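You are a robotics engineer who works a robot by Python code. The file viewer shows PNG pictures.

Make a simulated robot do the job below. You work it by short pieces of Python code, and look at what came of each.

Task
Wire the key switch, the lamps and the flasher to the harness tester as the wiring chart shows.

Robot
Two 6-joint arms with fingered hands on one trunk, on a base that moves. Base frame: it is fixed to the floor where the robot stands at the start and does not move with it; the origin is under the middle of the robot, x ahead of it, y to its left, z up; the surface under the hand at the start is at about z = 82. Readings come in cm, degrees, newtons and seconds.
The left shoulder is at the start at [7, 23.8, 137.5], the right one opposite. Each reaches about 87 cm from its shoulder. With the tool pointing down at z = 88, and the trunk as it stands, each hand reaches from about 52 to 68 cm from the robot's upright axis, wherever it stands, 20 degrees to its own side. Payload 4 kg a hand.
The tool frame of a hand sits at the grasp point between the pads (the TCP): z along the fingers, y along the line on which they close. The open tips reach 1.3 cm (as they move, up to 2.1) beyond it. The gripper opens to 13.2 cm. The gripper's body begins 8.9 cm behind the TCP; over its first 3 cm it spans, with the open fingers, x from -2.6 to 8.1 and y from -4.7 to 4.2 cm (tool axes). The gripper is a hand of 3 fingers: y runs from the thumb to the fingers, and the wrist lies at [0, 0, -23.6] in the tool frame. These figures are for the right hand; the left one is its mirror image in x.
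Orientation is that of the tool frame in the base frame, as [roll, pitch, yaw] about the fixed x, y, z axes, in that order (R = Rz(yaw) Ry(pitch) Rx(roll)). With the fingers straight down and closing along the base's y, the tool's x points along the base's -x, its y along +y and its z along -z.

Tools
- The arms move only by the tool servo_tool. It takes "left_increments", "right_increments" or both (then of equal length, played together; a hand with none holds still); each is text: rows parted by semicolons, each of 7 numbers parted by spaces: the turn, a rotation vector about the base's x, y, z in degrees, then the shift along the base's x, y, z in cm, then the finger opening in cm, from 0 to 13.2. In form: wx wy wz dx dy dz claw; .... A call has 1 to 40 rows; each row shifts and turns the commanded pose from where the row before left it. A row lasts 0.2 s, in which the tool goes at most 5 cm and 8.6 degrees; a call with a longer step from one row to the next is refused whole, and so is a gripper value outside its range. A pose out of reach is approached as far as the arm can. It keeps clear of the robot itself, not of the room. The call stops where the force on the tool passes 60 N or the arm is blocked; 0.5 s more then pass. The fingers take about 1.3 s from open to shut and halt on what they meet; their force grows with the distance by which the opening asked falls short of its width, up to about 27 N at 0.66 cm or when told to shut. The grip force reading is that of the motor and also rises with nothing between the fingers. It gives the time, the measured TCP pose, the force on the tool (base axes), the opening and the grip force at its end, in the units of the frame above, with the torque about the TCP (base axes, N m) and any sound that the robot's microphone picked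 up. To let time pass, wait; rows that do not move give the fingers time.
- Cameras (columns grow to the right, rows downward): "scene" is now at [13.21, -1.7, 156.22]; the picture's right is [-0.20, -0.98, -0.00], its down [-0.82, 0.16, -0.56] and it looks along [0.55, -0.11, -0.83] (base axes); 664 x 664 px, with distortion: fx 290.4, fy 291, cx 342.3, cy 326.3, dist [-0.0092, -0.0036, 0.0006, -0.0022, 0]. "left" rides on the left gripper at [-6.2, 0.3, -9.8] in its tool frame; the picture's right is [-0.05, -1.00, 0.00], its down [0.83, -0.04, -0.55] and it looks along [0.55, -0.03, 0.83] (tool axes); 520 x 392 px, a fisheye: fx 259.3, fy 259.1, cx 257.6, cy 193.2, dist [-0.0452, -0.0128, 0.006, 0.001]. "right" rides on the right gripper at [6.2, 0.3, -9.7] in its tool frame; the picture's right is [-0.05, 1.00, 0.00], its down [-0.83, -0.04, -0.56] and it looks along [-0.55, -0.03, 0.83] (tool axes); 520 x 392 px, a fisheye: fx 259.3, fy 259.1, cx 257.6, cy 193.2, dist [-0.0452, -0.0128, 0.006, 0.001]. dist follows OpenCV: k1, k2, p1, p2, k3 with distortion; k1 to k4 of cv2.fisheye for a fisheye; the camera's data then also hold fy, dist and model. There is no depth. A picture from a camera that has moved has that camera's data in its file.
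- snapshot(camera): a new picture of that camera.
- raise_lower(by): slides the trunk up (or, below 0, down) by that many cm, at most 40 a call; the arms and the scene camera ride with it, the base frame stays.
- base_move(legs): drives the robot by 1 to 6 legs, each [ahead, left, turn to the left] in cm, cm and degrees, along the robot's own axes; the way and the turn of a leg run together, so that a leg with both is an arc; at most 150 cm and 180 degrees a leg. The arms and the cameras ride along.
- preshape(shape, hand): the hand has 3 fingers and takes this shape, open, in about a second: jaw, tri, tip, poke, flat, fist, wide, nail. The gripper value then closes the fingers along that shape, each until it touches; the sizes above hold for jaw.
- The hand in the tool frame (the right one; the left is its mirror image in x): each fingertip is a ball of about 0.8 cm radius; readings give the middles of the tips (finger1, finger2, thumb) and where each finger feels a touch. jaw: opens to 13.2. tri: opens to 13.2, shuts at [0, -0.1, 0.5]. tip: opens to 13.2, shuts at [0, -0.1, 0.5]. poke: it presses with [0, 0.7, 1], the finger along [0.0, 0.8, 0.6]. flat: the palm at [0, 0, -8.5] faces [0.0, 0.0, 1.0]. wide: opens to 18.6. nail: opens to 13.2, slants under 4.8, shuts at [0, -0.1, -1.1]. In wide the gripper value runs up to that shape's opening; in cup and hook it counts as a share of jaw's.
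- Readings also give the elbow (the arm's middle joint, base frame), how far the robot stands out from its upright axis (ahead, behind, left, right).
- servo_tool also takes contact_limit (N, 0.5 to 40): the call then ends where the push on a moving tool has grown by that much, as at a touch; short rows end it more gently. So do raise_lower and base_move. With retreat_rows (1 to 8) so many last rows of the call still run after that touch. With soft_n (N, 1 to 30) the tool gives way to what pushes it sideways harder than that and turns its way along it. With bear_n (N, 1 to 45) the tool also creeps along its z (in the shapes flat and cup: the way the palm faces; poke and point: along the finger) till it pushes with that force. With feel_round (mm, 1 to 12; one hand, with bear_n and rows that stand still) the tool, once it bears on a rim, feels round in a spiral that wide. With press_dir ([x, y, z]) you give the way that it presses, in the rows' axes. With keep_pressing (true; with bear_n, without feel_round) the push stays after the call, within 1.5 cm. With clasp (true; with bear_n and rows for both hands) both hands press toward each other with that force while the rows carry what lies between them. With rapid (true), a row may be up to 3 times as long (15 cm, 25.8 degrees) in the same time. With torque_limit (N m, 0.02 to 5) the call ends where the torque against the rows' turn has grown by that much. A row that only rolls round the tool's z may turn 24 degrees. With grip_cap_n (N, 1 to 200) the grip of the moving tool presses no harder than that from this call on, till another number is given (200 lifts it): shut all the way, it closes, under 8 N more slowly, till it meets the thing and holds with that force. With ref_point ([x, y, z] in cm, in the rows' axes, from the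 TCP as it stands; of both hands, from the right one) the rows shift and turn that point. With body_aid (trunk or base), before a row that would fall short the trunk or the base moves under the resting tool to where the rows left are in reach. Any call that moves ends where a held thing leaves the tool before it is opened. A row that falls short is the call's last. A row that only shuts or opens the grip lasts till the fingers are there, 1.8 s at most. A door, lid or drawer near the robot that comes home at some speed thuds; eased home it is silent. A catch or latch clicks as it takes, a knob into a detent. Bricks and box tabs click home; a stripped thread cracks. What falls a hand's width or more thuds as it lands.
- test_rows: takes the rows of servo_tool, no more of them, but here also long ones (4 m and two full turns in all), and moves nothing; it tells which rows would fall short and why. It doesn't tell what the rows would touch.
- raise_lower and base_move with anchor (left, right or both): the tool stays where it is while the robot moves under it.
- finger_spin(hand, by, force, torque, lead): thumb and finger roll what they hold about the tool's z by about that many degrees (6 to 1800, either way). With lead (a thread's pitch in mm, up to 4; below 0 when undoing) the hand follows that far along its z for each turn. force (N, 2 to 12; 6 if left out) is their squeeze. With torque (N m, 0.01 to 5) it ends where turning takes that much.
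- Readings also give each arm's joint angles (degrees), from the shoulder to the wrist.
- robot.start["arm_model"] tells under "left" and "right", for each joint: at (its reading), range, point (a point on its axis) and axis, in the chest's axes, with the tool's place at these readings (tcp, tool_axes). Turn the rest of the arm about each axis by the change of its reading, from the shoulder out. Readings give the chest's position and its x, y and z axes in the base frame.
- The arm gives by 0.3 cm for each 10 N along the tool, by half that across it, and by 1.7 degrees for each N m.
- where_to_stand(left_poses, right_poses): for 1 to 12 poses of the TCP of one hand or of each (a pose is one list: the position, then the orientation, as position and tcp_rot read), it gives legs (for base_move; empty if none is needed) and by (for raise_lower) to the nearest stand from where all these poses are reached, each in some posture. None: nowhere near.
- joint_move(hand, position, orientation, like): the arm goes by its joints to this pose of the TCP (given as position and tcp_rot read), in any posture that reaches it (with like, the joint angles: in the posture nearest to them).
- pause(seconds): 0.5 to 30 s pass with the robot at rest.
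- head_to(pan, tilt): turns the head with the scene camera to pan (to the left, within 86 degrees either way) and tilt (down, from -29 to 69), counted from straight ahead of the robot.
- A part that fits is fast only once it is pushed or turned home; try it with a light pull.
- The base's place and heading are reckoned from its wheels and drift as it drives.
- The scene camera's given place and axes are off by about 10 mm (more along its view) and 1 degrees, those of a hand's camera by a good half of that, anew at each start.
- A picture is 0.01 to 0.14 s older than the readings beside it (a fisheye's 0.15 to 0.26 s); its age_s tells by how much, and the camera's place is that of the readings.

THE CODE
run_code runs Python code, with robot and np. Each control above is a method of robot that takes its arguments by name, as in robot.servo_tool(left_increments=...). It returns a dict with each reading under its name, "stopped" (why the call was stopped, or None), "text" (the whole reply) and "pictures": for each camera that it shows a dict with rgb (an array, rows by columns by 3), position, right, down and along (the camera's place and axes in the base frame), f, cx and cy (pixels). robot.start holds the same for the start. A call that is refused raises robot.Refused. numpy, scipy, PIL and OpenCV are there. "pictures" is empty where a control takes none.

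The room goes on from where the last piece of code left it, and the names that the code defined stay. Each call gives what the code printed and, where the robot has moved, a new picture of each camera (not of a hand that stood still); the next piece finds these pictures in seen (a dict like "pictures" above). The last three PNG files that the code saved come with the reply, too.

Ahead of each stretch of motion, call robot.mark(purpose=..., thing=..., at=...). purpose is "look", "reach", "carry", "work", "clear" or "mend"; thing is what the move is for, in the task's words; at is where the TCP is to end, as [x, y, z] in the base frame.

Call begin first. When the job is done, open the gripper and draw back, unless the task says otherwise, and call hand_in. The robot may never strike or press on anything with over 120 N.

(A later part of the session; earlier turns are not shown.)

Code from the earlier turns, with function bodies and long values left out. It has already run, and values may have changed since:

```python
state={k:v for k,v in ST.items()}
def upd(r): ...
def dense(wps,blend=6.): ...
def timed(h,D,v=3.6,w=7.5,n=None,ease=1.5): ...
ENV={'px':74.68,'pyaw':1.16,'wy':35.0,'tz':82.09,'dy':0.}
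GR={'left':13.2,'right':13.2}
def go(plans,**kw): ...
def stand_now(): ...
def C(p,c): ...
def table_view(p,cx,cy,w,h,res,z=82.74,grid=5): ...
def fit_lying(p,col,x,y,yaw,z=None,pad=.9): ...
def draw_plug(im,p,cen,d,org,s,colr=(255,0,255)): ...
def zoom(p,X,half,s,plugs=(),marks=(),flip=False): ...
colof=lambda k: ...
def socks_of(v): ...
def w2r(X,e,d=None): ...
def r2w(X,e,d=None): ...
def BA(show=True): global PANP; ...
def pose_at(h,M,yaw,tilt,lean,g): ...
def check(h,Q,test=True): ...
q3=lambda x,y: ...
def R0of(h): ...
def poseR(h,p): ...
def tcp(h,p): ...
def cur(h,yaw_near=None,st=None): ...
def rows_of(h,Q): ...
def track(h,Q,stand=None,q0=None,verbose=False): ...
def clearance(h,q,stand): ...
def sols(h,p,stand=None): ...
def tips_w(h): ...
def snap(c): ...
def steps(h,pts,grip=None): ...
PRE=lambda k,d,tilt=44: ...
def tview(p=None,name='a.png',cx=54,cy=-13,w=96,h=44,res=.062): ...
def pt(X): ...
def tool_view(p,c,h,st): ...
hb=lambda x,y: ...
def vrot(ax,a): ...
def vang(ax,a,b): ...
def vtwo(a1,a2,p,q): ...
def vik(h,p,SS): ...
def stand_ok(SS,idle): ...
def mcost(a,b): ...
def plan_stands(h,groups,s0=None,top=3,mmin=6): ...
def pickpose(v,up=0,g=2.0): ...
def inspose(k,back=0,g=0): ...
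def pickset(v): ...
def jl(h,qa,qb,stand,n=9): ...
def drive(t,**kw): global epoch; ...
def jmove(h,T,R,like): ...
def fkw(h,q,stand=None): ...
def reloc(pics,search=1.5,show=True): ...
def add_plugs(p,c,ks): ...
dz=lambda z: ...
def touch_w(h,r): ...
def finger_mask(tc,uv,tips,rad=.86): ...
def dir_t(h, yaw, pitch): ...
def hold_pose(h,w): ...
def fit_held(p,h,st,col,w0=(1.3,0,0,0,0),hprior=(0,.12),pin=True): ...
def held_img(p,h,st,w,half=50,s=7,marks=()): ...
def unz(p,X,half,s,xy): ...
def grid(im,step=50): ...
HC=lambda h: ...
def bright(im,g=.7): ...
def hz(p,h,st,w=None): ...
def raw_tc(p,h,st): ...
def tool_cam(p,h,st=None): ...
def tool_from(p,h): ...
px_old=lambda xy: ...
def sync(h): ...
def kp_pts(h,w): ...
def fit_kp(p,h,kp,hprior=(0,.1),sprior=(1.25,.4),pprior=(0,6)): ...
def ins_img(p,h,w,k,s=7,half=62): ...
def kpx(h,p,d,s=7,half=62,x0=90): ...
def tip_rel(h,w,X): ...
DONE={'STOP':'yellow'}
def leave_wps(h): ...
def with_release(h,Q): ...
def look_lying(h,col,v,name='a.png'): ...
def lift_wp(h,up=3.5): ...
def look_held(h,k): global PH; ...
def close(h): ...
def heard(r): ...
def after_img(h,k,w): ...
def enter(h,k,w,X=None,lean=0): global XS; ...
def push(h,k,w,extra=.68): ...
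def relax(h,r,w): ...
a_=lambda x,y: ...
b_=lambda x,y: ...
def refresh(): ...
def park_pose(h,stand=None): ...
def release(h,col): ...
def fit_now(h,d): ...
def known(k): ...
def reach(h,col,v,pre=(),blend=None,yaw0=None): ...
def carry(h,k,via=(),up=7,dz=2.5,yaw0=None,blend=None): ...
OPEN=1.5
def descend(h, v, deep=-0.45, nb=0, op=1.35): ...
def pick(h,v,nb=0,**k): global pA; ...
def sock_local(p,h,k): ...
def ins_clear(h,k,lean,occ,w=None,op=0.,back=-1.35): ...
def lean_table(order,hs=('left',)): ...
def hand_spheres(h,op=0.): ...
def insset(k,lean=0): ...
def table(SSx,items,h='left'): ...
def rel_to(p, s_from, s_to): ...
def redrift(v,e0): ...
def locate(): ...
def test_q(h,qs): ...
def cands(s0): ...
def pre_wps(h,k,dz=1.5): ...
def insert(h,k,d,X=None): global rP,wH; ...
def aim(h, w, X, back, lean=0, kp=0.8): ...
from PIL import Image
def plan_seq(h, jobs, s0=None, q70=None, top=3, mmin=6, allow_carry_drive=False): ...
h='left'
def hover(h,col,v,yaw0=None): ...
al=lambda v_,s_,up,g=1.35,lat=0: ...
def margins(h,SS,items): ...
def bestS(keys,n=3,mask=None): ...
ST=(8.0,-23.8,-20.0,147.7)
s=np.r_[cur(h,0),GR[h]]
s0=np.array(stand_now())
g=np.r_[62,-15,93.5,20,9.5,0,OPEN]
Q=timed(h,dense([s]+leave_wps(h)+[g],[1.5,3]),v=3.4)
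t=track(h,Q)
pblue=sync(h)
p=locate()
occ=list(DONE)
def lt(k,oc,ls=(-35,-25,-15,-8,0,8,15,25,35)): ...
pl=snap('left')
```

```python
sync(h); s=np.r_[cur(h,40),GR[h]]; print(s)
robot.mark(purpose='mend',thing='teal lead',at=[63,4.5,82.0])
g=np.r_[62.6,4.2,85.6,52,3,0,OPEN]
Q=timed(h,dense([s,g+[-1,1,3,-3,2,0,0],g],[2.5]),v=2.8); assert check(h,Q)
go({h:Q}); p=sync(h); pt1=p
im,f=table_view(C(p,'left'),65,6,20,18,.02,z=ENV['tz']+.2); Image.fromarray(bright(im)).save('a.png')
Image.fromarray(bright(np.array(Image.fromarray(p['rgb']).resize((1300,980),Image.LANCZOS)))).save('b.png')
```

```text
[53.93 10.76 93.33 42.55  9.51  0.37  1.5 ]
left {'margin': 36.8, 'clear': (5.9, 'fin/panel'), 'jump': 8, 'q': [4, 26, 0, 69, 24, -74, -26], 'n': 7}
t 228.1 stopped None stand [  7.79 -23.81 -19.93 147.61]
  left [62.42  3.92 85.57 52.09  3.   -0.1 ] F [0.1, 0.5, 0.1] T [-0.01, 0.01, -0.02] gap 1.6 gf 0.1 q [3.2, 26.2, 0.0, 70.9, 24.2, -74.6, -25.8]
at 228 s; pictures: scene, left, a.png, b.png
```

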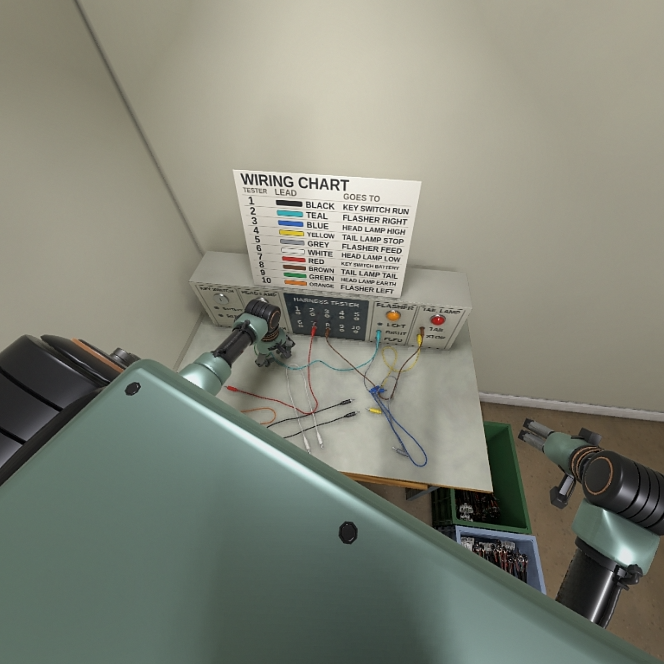

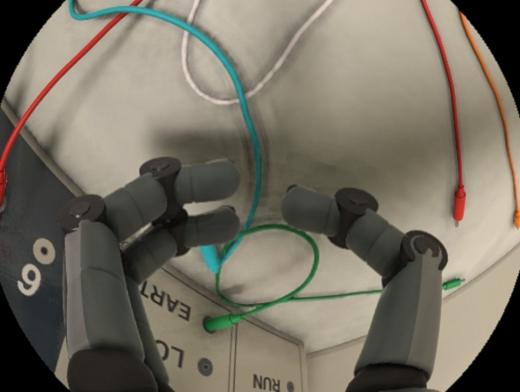

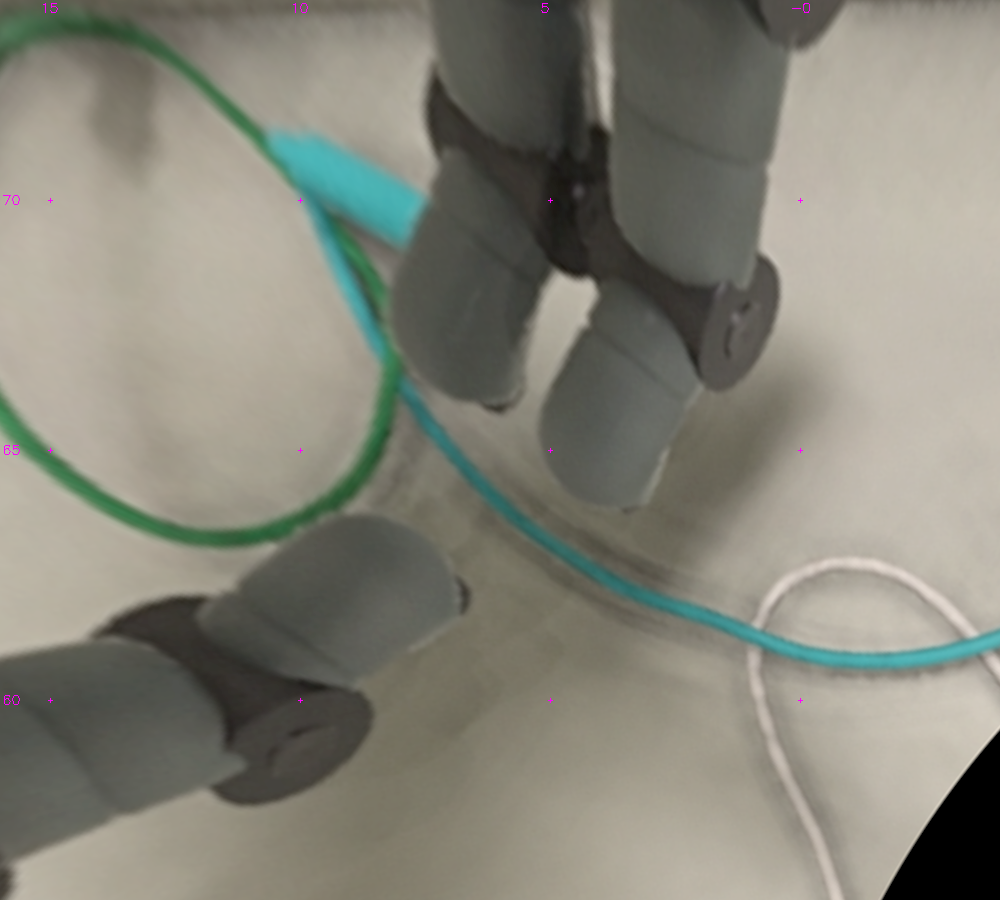

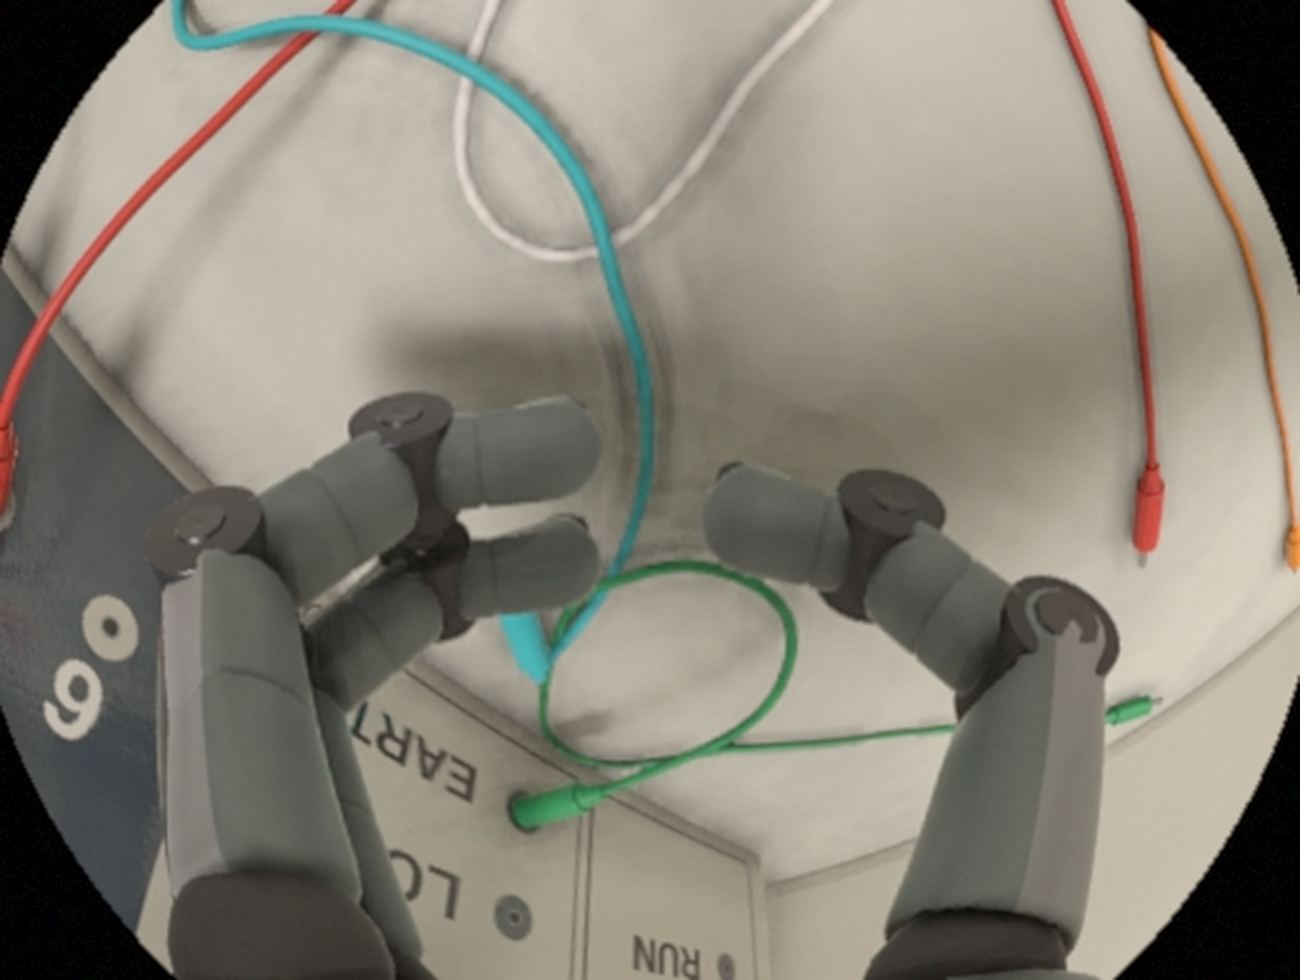

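```python
G=np.r_[62.75,4.55,82.25,53,0,4,1.0]
Q=steps(h,[G+[0,0,z,0,0,0,o] for z,o in((2.3,.3),(1.3,.1),(.5,0),(0,0),(-.25,0),(-.3,0))])
r=go({h:Q}); p=sync(h); print(cur(h,53),tips_w(h)[:,2],touch_w(h,r))
if r[h+'_force'][2]<12:
    r=upd(robot.servo_tool(left_increments='0 0 0 0 0 0 0',grip_cap_n=6)); GR[h]=0; p=sync(h); print(r['left_fingertips'],r['left_force'],r['left_gripper_force'],touch_w(h,r),tips_w(h)[:,2])
Image.fromarray(bright(p['rgb'][110:300,130:400])).resize((1080,760),Image.LANCZOS).save('a.png')
```

```text
t 229.8 stopped None stand [  7.67 -23.79 -19.93 147.59]
  left [63.03  4.33 82.16 53.09 -0.1   3.5 ] F [-1.4, -0.3, 4.4] T [-0.01, -0.05, -0.02] gap 0.97 gf 0.2 q [12.0, 23.6, 0.0, 53.2, 23.0, -71.2, -31.4]
[62.99  4.62 82.11 53.09  0.    3.54] [82.72 82.79 82.92] [[63.43, 2.6, 82.13], [64.73, 4.59, 82.0], None]
[[-1.18, 0.56, -0.99], [1.17, 0.48, -1.01], [-0.03, -0.73, -1.13]] [0.5, -0.9, 7.4] 0.0 [[62.79, 3.1, 82.06], [63.99, 4.91, 82.1], [62.9, 4.43, 82.19]] [82.73 82.76 82.95]
at 231 s; pictures: scene, left, a.png
```

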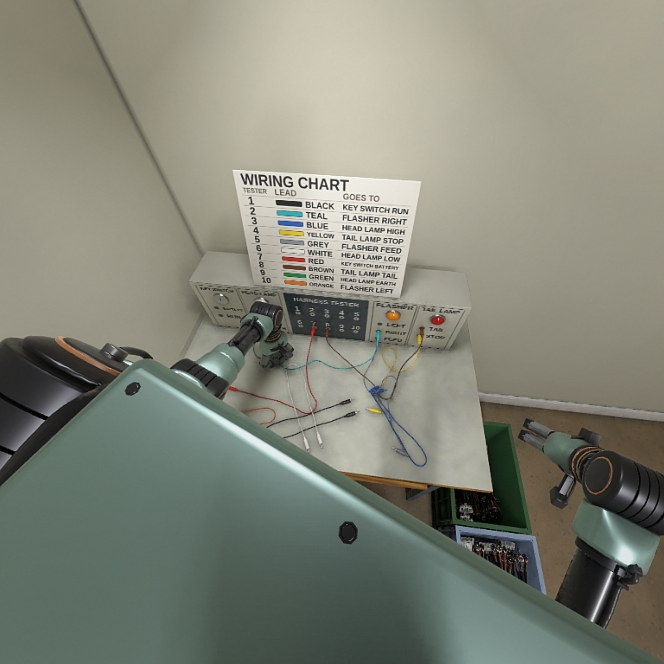

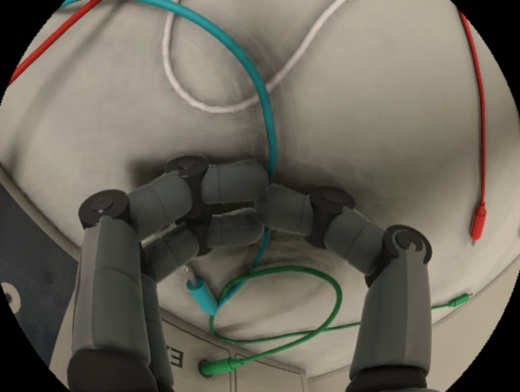

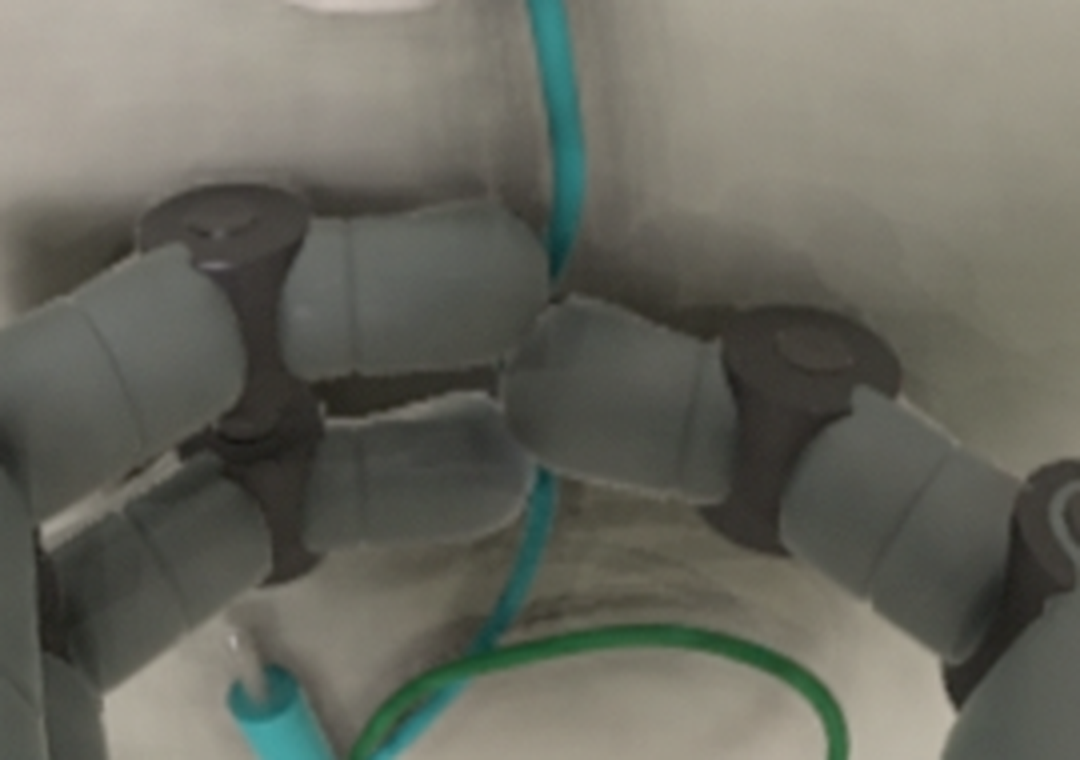

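```python
c=np.r_[cur(h,53),0]
robot.mark(purpose='mend',thing='teal lead',at=[50,3.5,82.5])
Q=timed(h,dense([c,c+[-.3,0,.3,0,0,0,0],c+[-6,0.1,.3,-18,0,0,0]],[.2]),v=1.3); Q[1:,2]=c[2]+.3
r=go({h:Q},contact_limit=10); p=sync(h); print(r['left_fingertips'],r['left_force'],r['left_gripper_force'],touch_w(h,r),tips_w(h)[:,2])
Image.fromarray(bright(np.array(Image.fromarray(p['rgb']).resize((1300,980),Image.LANCZOS)))).save('a.png')
```

```text
t 233.8 stopped None stand [  7.82 -23.78 -19.93 147.65]
  left [56.95  4.57 82.18 34.8   0.    3.7 ] F [-0.1, -0.5, -0.7] T [-0.01, 0.01, 0.03] gap 0.0 gf 6.4 q [-2.4, 24.9, 0.0, 71.3, 23.8, -73.3, -42.5]
[[-1.2, 0.45, -1.15], [1.19, 0.35, -1.09], [0.1, -0.63, -1.01]] [-0.1, -0.5, -0.7] 6.4 [] [83.03 82.98 82.96]
at 234 s; pictures: scene, left, a.png
```

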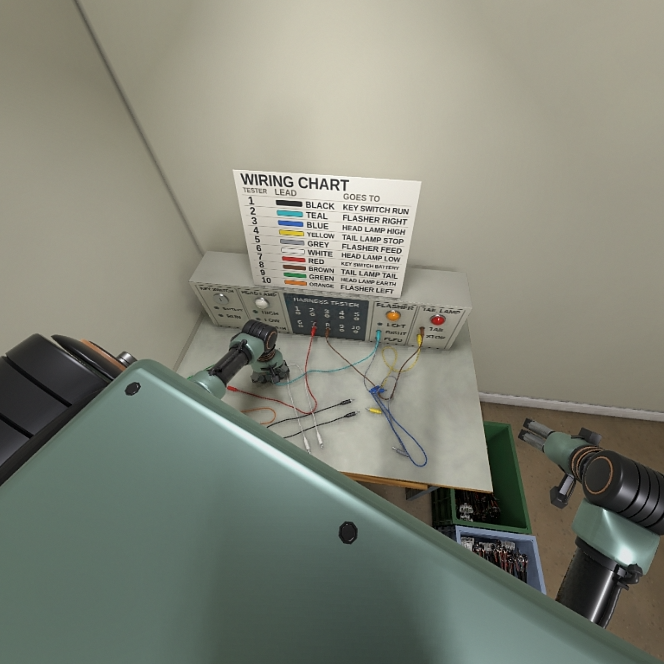

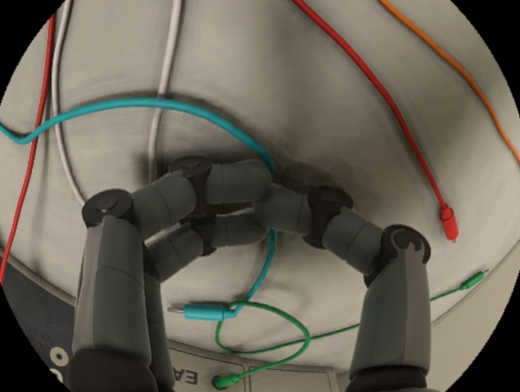

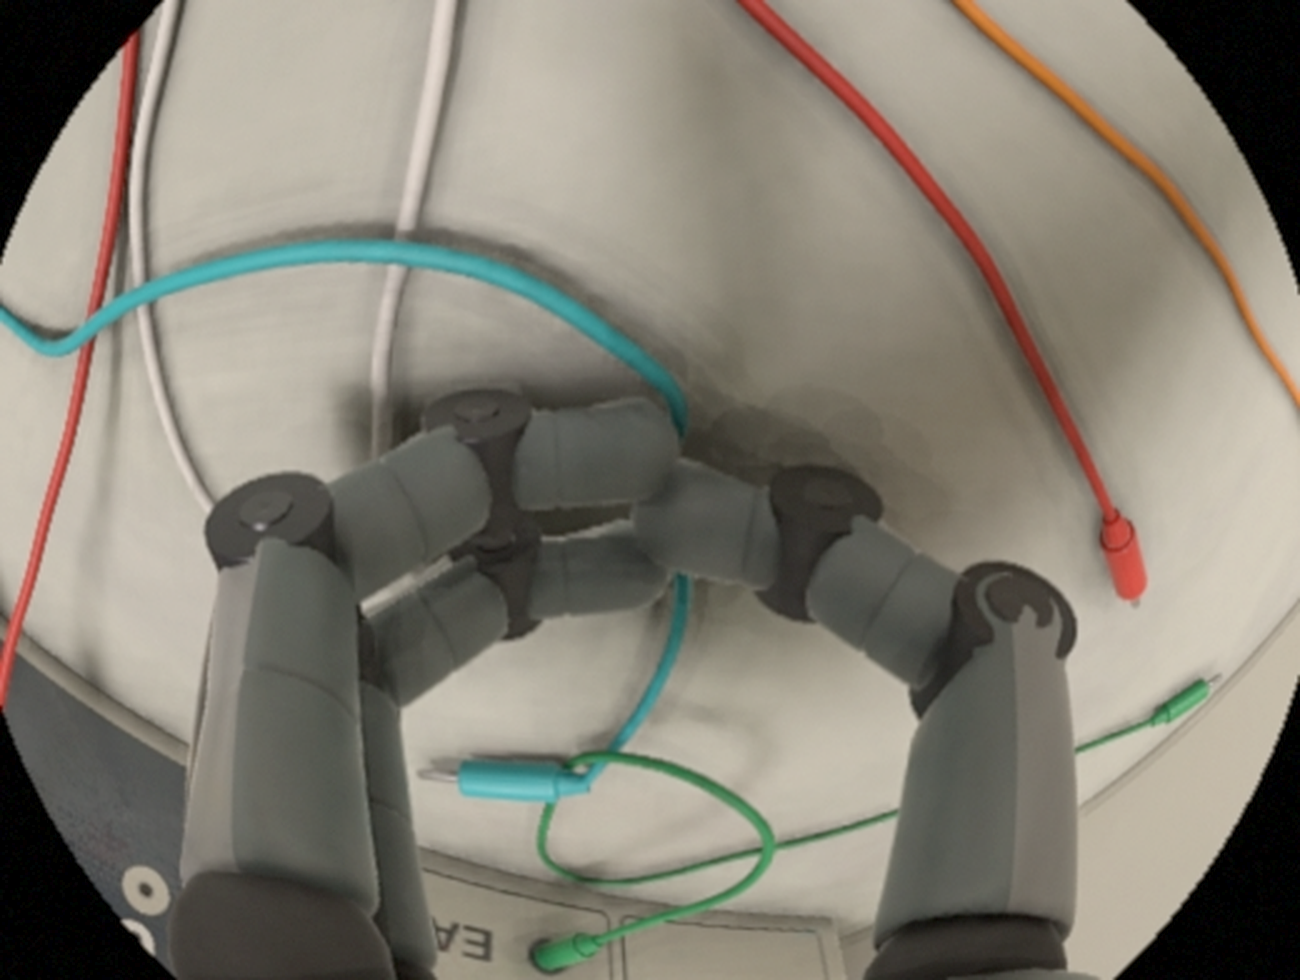

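```python
c=np.r_[cur(h,35),0]; c[2]=82.22
Q=timed(h,dense([c,c+[-5.2,-.6,0,-17,0,0,0]],[]),v=1.4)
r=go({h:Q},contact_limit=10); p=sync(h); print(r['left_fingertips'],r['left_force'],r['left_gripper_force'],touch_w(h,r),tips_w(h)[:,2])
Image.fromarray(bright(np.array(Image.fromarray(p['rgb']).resize((1300,980),Image.LANCZOS)))).save('a.png')
im,f=table_view(C(p,'left'),60,6,24,26,.03,z=ENV['tz']+.4); Image.fromarray(bright(im)).save('b.png')
```

```text
t 238.1 stopped None stand [  7.8  -23.79 -19.93 147.65]
  left [51.58  4.   82.27 17.89 -0.1   3.7 ] F [-0.4, 0.5, -0.2] T [-0.03, 0.02, 0.0] gap 0.0 gf 6.1 q [-12.7, 24.7, 0.0, 82.4, 22.5, -72.6, -54.5]
[[-1.2, 0.45, -1.15], [1.19, 0.35, -1.09], [0.1, -0.63, -1.01]] [-0.4, 0.5, -0.2] 6.1 [] [82.86 82.8  82.79]
at 238 s; pictures: scene, left, a.png, b.png
```

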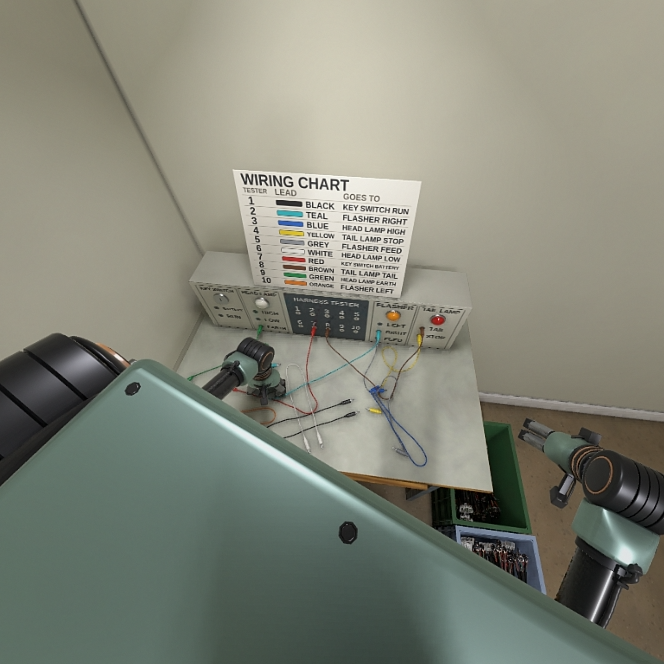

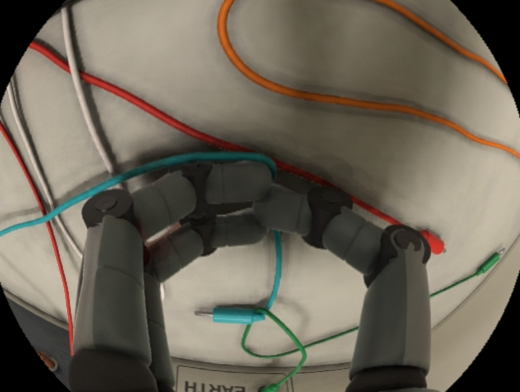

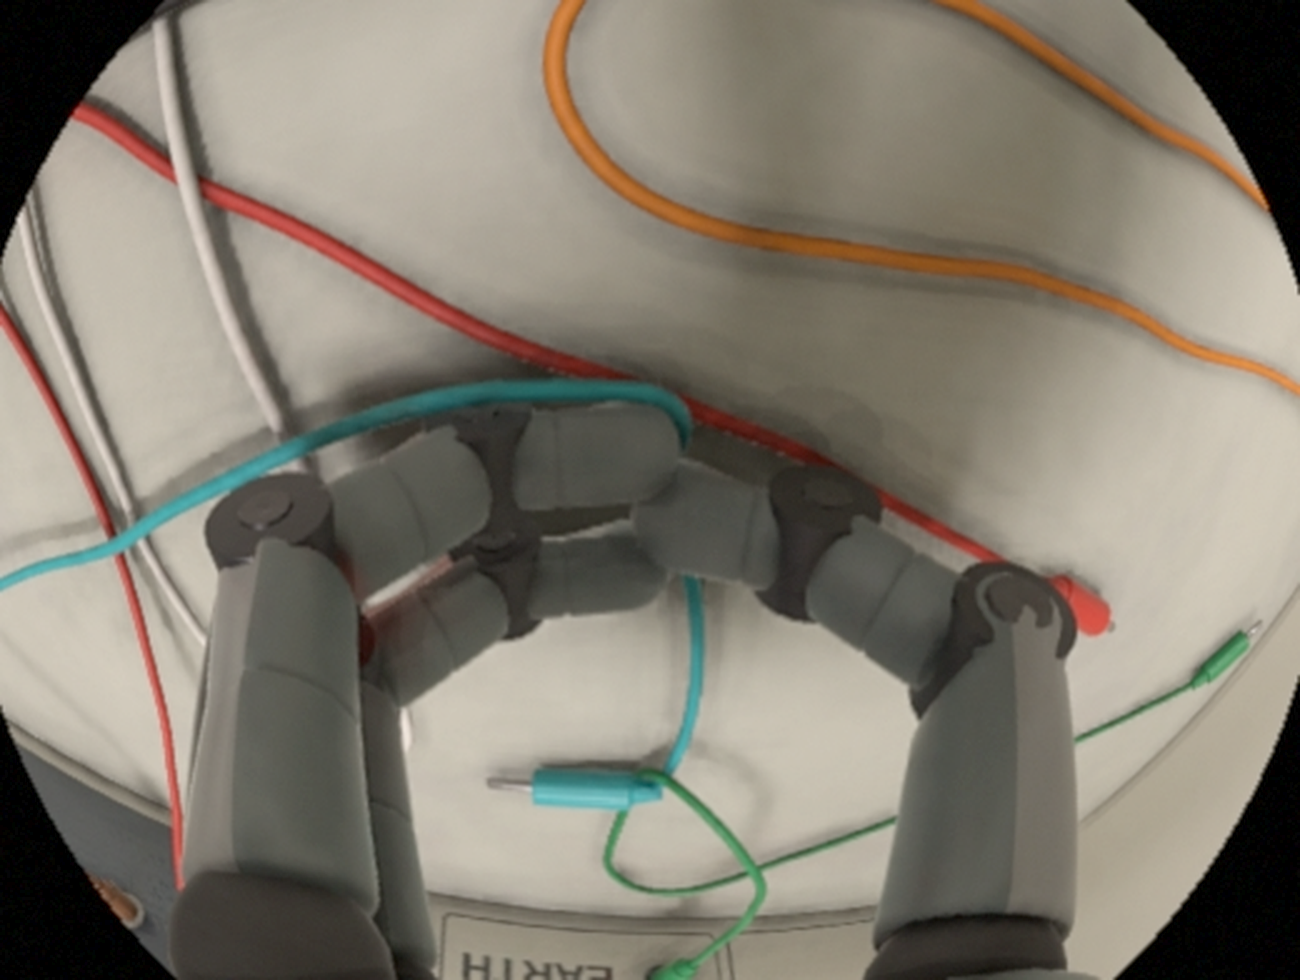

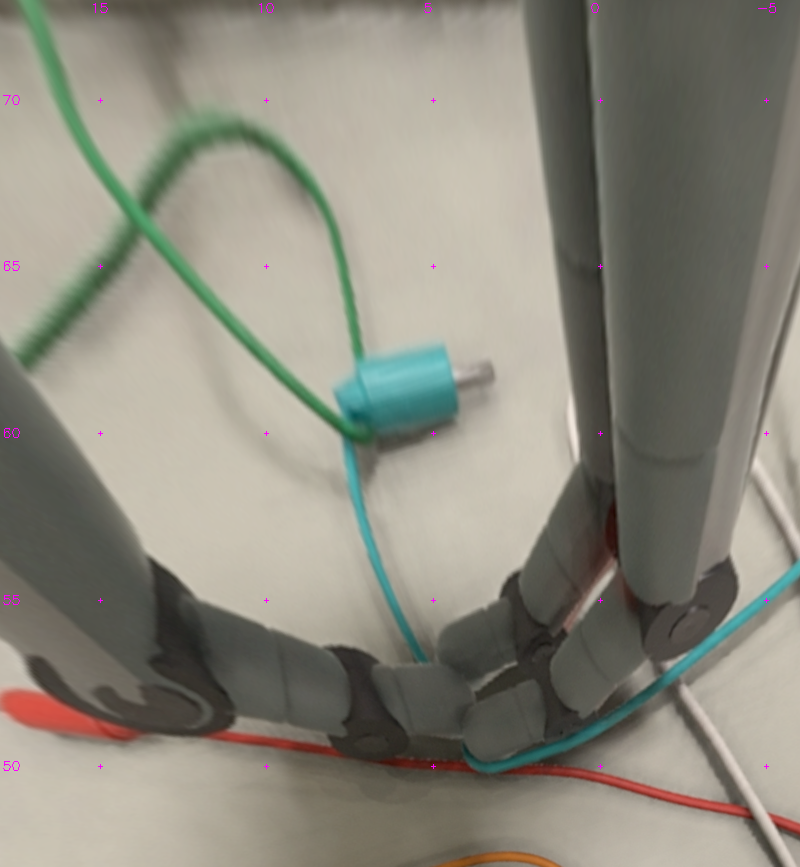

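```python
c=np.r_[cur(h,18),0]; c[2]=82.22
Q=timed(h,dense([c,c+[-1.6,3.7,0,-12,0,0,0]],[]),v=1.1)
r=go({h:Q},contact_limit=5); p=sync(h); print(r['left_fingertips'],r['left_force'],r['left_gripper_force'],touch_w(h,r),tips_w(h)[:,2])
Image.fromarray(bright(np.array(Image.fromarray(p['rgb']).resize((1300,980),Image.LANCZOS)))).save('a.png')
im,f=table_view(C(p,'left'),60,6,24,26,.03,z=ENV['tz']+.4); Image.fromarray(bright(im)).save('b.png')
```

```text
t 239.7 stopped stopped in row 4 (left hand): the force on the tool changed by as much as was asked; the commanded pose now lies on the row's line, as far along as the tool got stand [  7.83 -23.98 -19.93 147.57]
  left [51.2   5.11 82.18 12.81  0.1   3.3 ] F [2.3, -1.9, 0.6] T [0.01, 0.02, 0.11] gap 0.0 gf 5.7 q [-14.6, 26.4, 0.0, 83.2, 24.2, -70.8, -59.4]
[[-1.16, 0.47, -1.06], [1.24, 0.46, -1.09], [0.02, -0.54, -1.17]] [2.3, -1.9, 0.6] 5.7 [[50.3, 4.3, 82.01], None, None] [82.87 82.91 83.05]
at 240 s; pictures: scene, left, a.png, b.png
```

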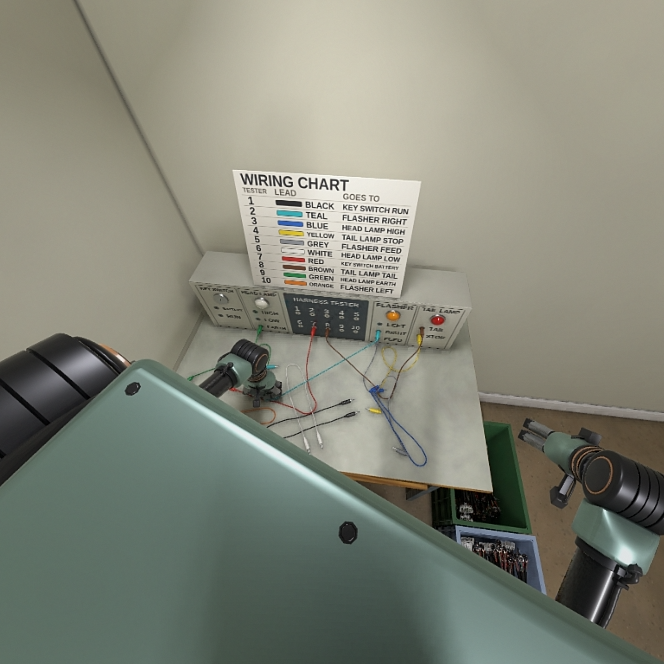

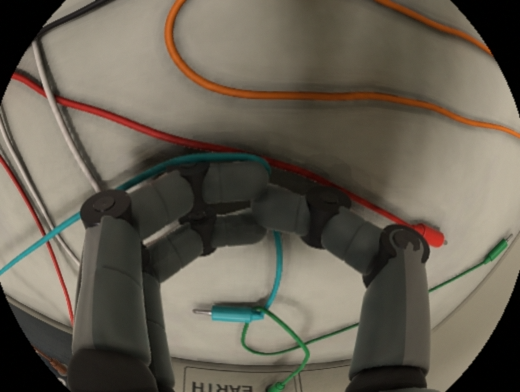

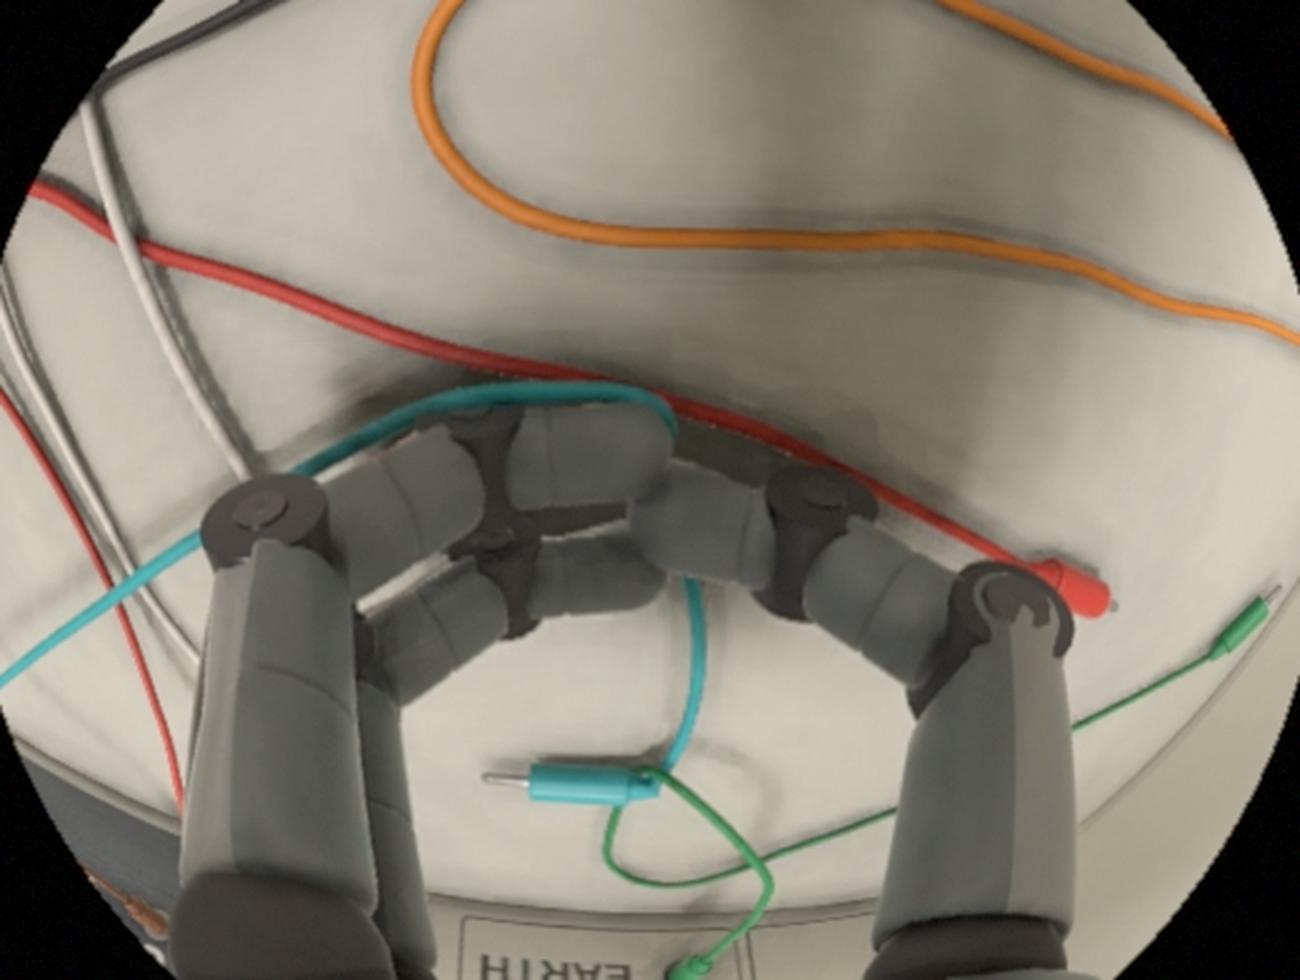

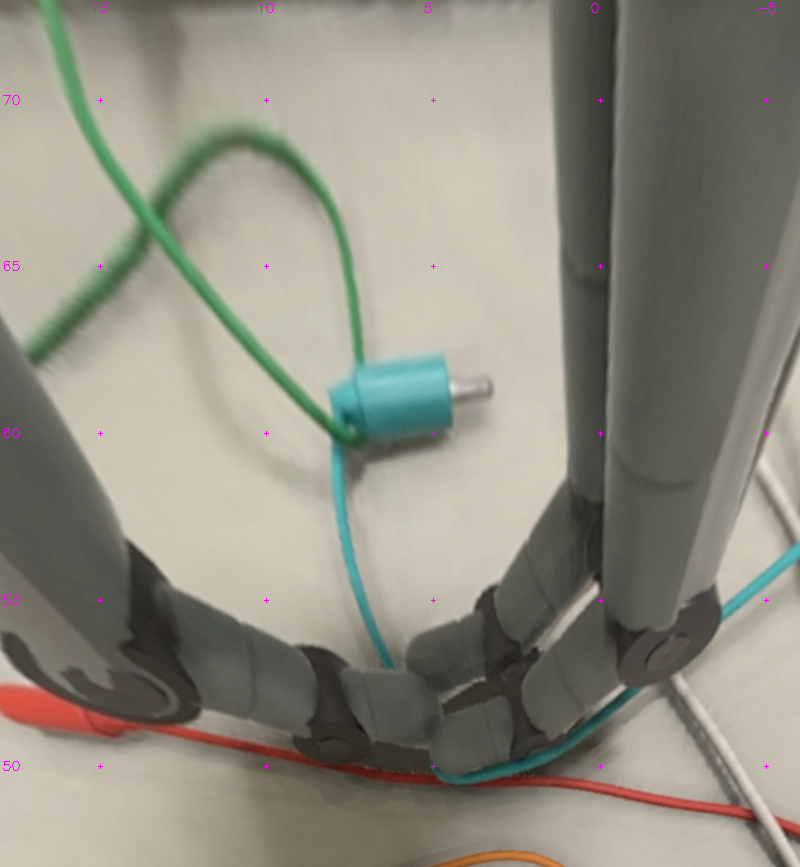

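```python
c=np.r_[cur(h,13),0]
robot.mark(purpose='mend',thing='teal lead',at=[56,4,96])
Q=timed(h,dense([c,[52,3.6,83.3,16,0,3,0],[53.2,3.0,89,22,0,1,0],[56,3.6,96.3,30,0,0,0]],[1,3]),v=2.0); assert check(h,Q)
r=go({h:Q}); p=sync(h); print(r['left_fingertips'],r['left_force'],r['left_gripper_force'],touch_w(h,r),heard(r))
Image.fromarray(bright(np.array(Image.fromarray(p['rgb']).resize((1300,980),Image.LANCZOS)))).save('a.png')
ps=snap('scene'); Image.fromarray(ps['rgb'][290:440,200:420]).resize((1320,900),Image.LANCZOS).save('b.png')
```

```text
left {'margin': 28.6, 'clear': (3.2, 'fin/table'), 'jump': 4, 'q': [-13, 42, 0, 103, 41, -86, -31], 'n': 10}
t 242.5 stopped None stand [  7.87 -23.85 -19.93 147.63]
  left [55.68  3.67 96.23 29.3  -0.4   0.5 ] F [-0.5, -0.5, -0.3] T [-0.03, 0.02, -0.02] gap 0.0 gf 6.2 q [-14.0, 42.2, 0.0, 103.7, 40.7, -86.8, -31.6]
[[-1.16, 0.47, -1.06], [1.18, 0.28, -1.08], [0.02, -0.54, -1.17]] [-0.5, -0.5, -0.3] 6.2 [] []
at 243 s; pictures: scene, left, a.png, b.png
```

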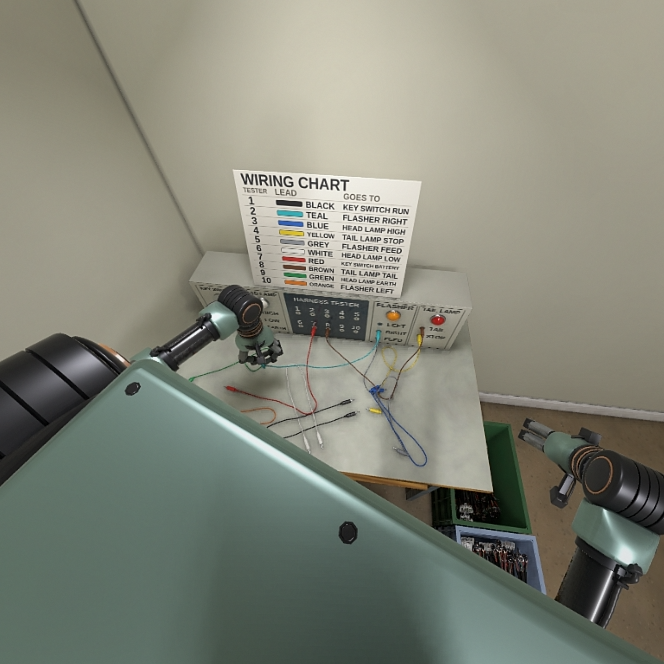

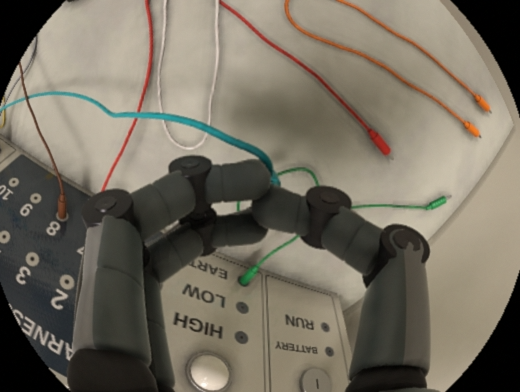

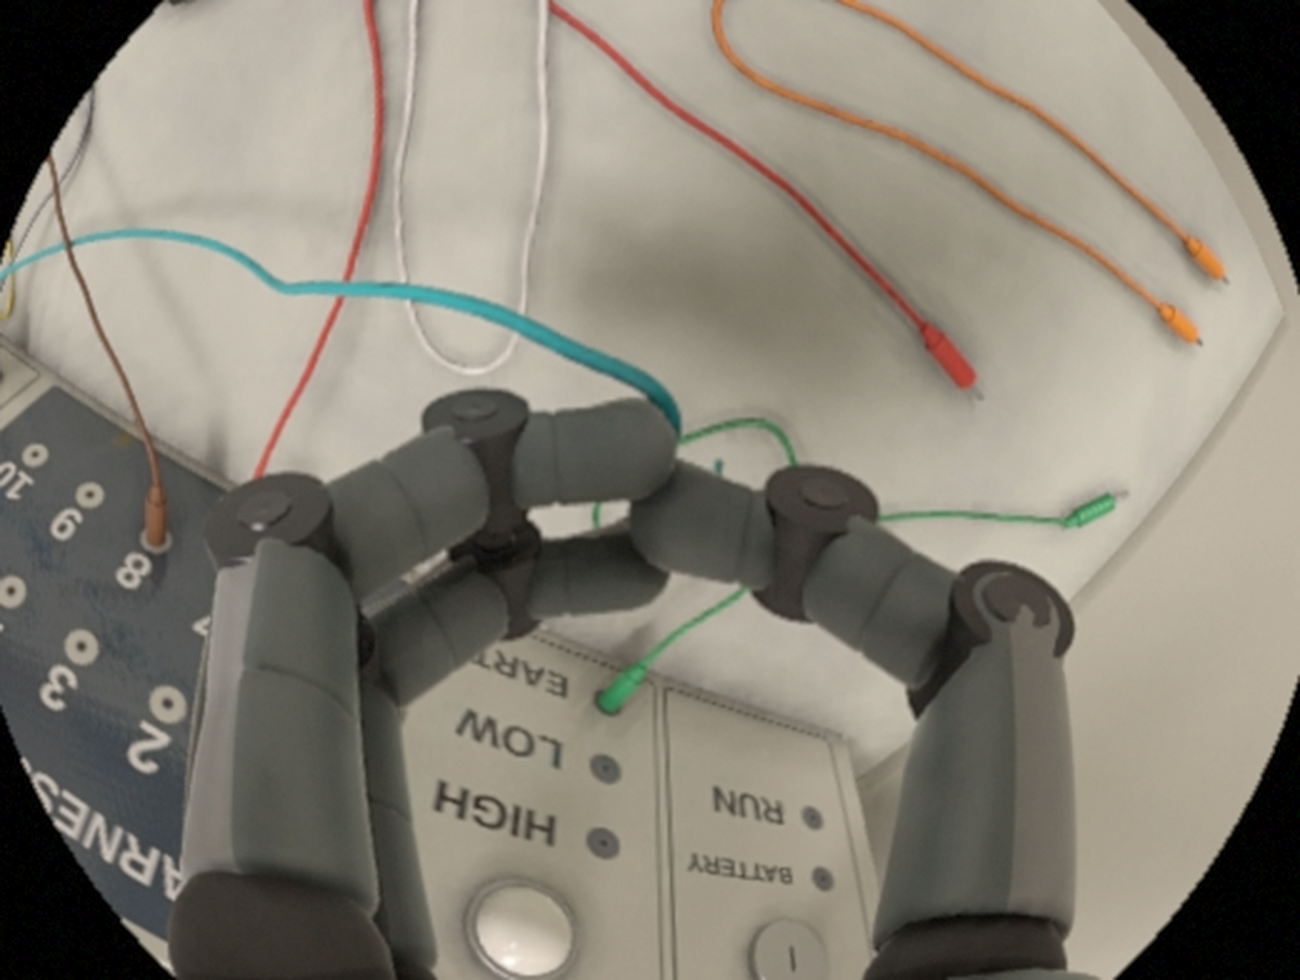

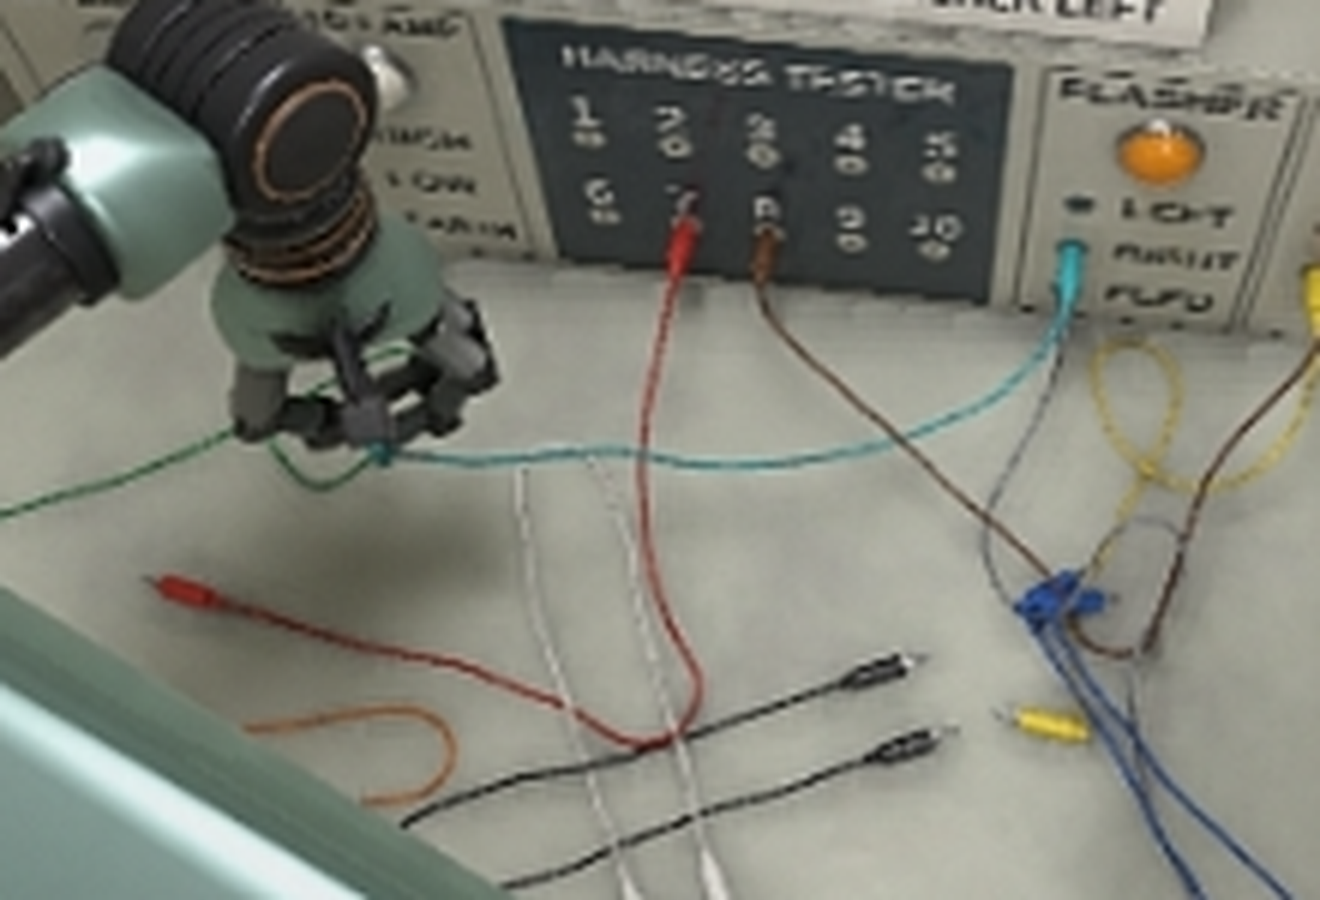

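```python
c=np.r_[cur(h,30),0]
robot.mark(purpose='mend',thing='teal lead',at=[47.2,0,84])
Q=timed(h,dense([c,[54.8,3.2,93.3,28,0,0,0],[50.8,1.5,90,26,0,0,0],[47.9,.3,86,24,0,0,0],[47.3,0,84.2,24,0,0,0]],[1.5,2,1]),v=1.5); assert check(h,Q)
r=go({h:Q}); p=sync(h); print(r['left_fingertips'],r['left_force'],r['left_gripper_force'],touch_w(h,r),heard(r))
Image.fromarray(bright(np.array(Image.fromarray(p['rgb']).resize((1300,980),Image.LANCZOS)))).save('a.png')
im,f=table_view(C(p,'left'),56,3,24,26,.03,z=ENV['tz']+.4); Image.fromarray(bright(im)).save('b.png')
```

```text
left {'margin': 28.3, 'clear': (5.0, 'thumb/table'), 'jump': 2, 'q': [-21, 22, 0, 95, 22, -74, -44], 'n': 12}
t 246.2 stopped None stand [  7.84 -23.84 -19.93 147.65]
  left [47.2  -0.15 84.07 23.8   0.2  -0.2 ] F [0.4, -0.5, -0.8] T [-0.01, -0.02, -0.02] gap 0.0 gf 5.7 q [-21.5, 22.3, 0.0, 95.5, 21.6, -73.2, -43.9]
[[-1.16, 0.47, -1.06], [1.18, 0.28, -1.08], [0.02, -0.54, -1.17]] [0.4, -0.5, -0.8] 5.7 [] []
at 246 s; pictures: scene, left, a.png, b.png
```

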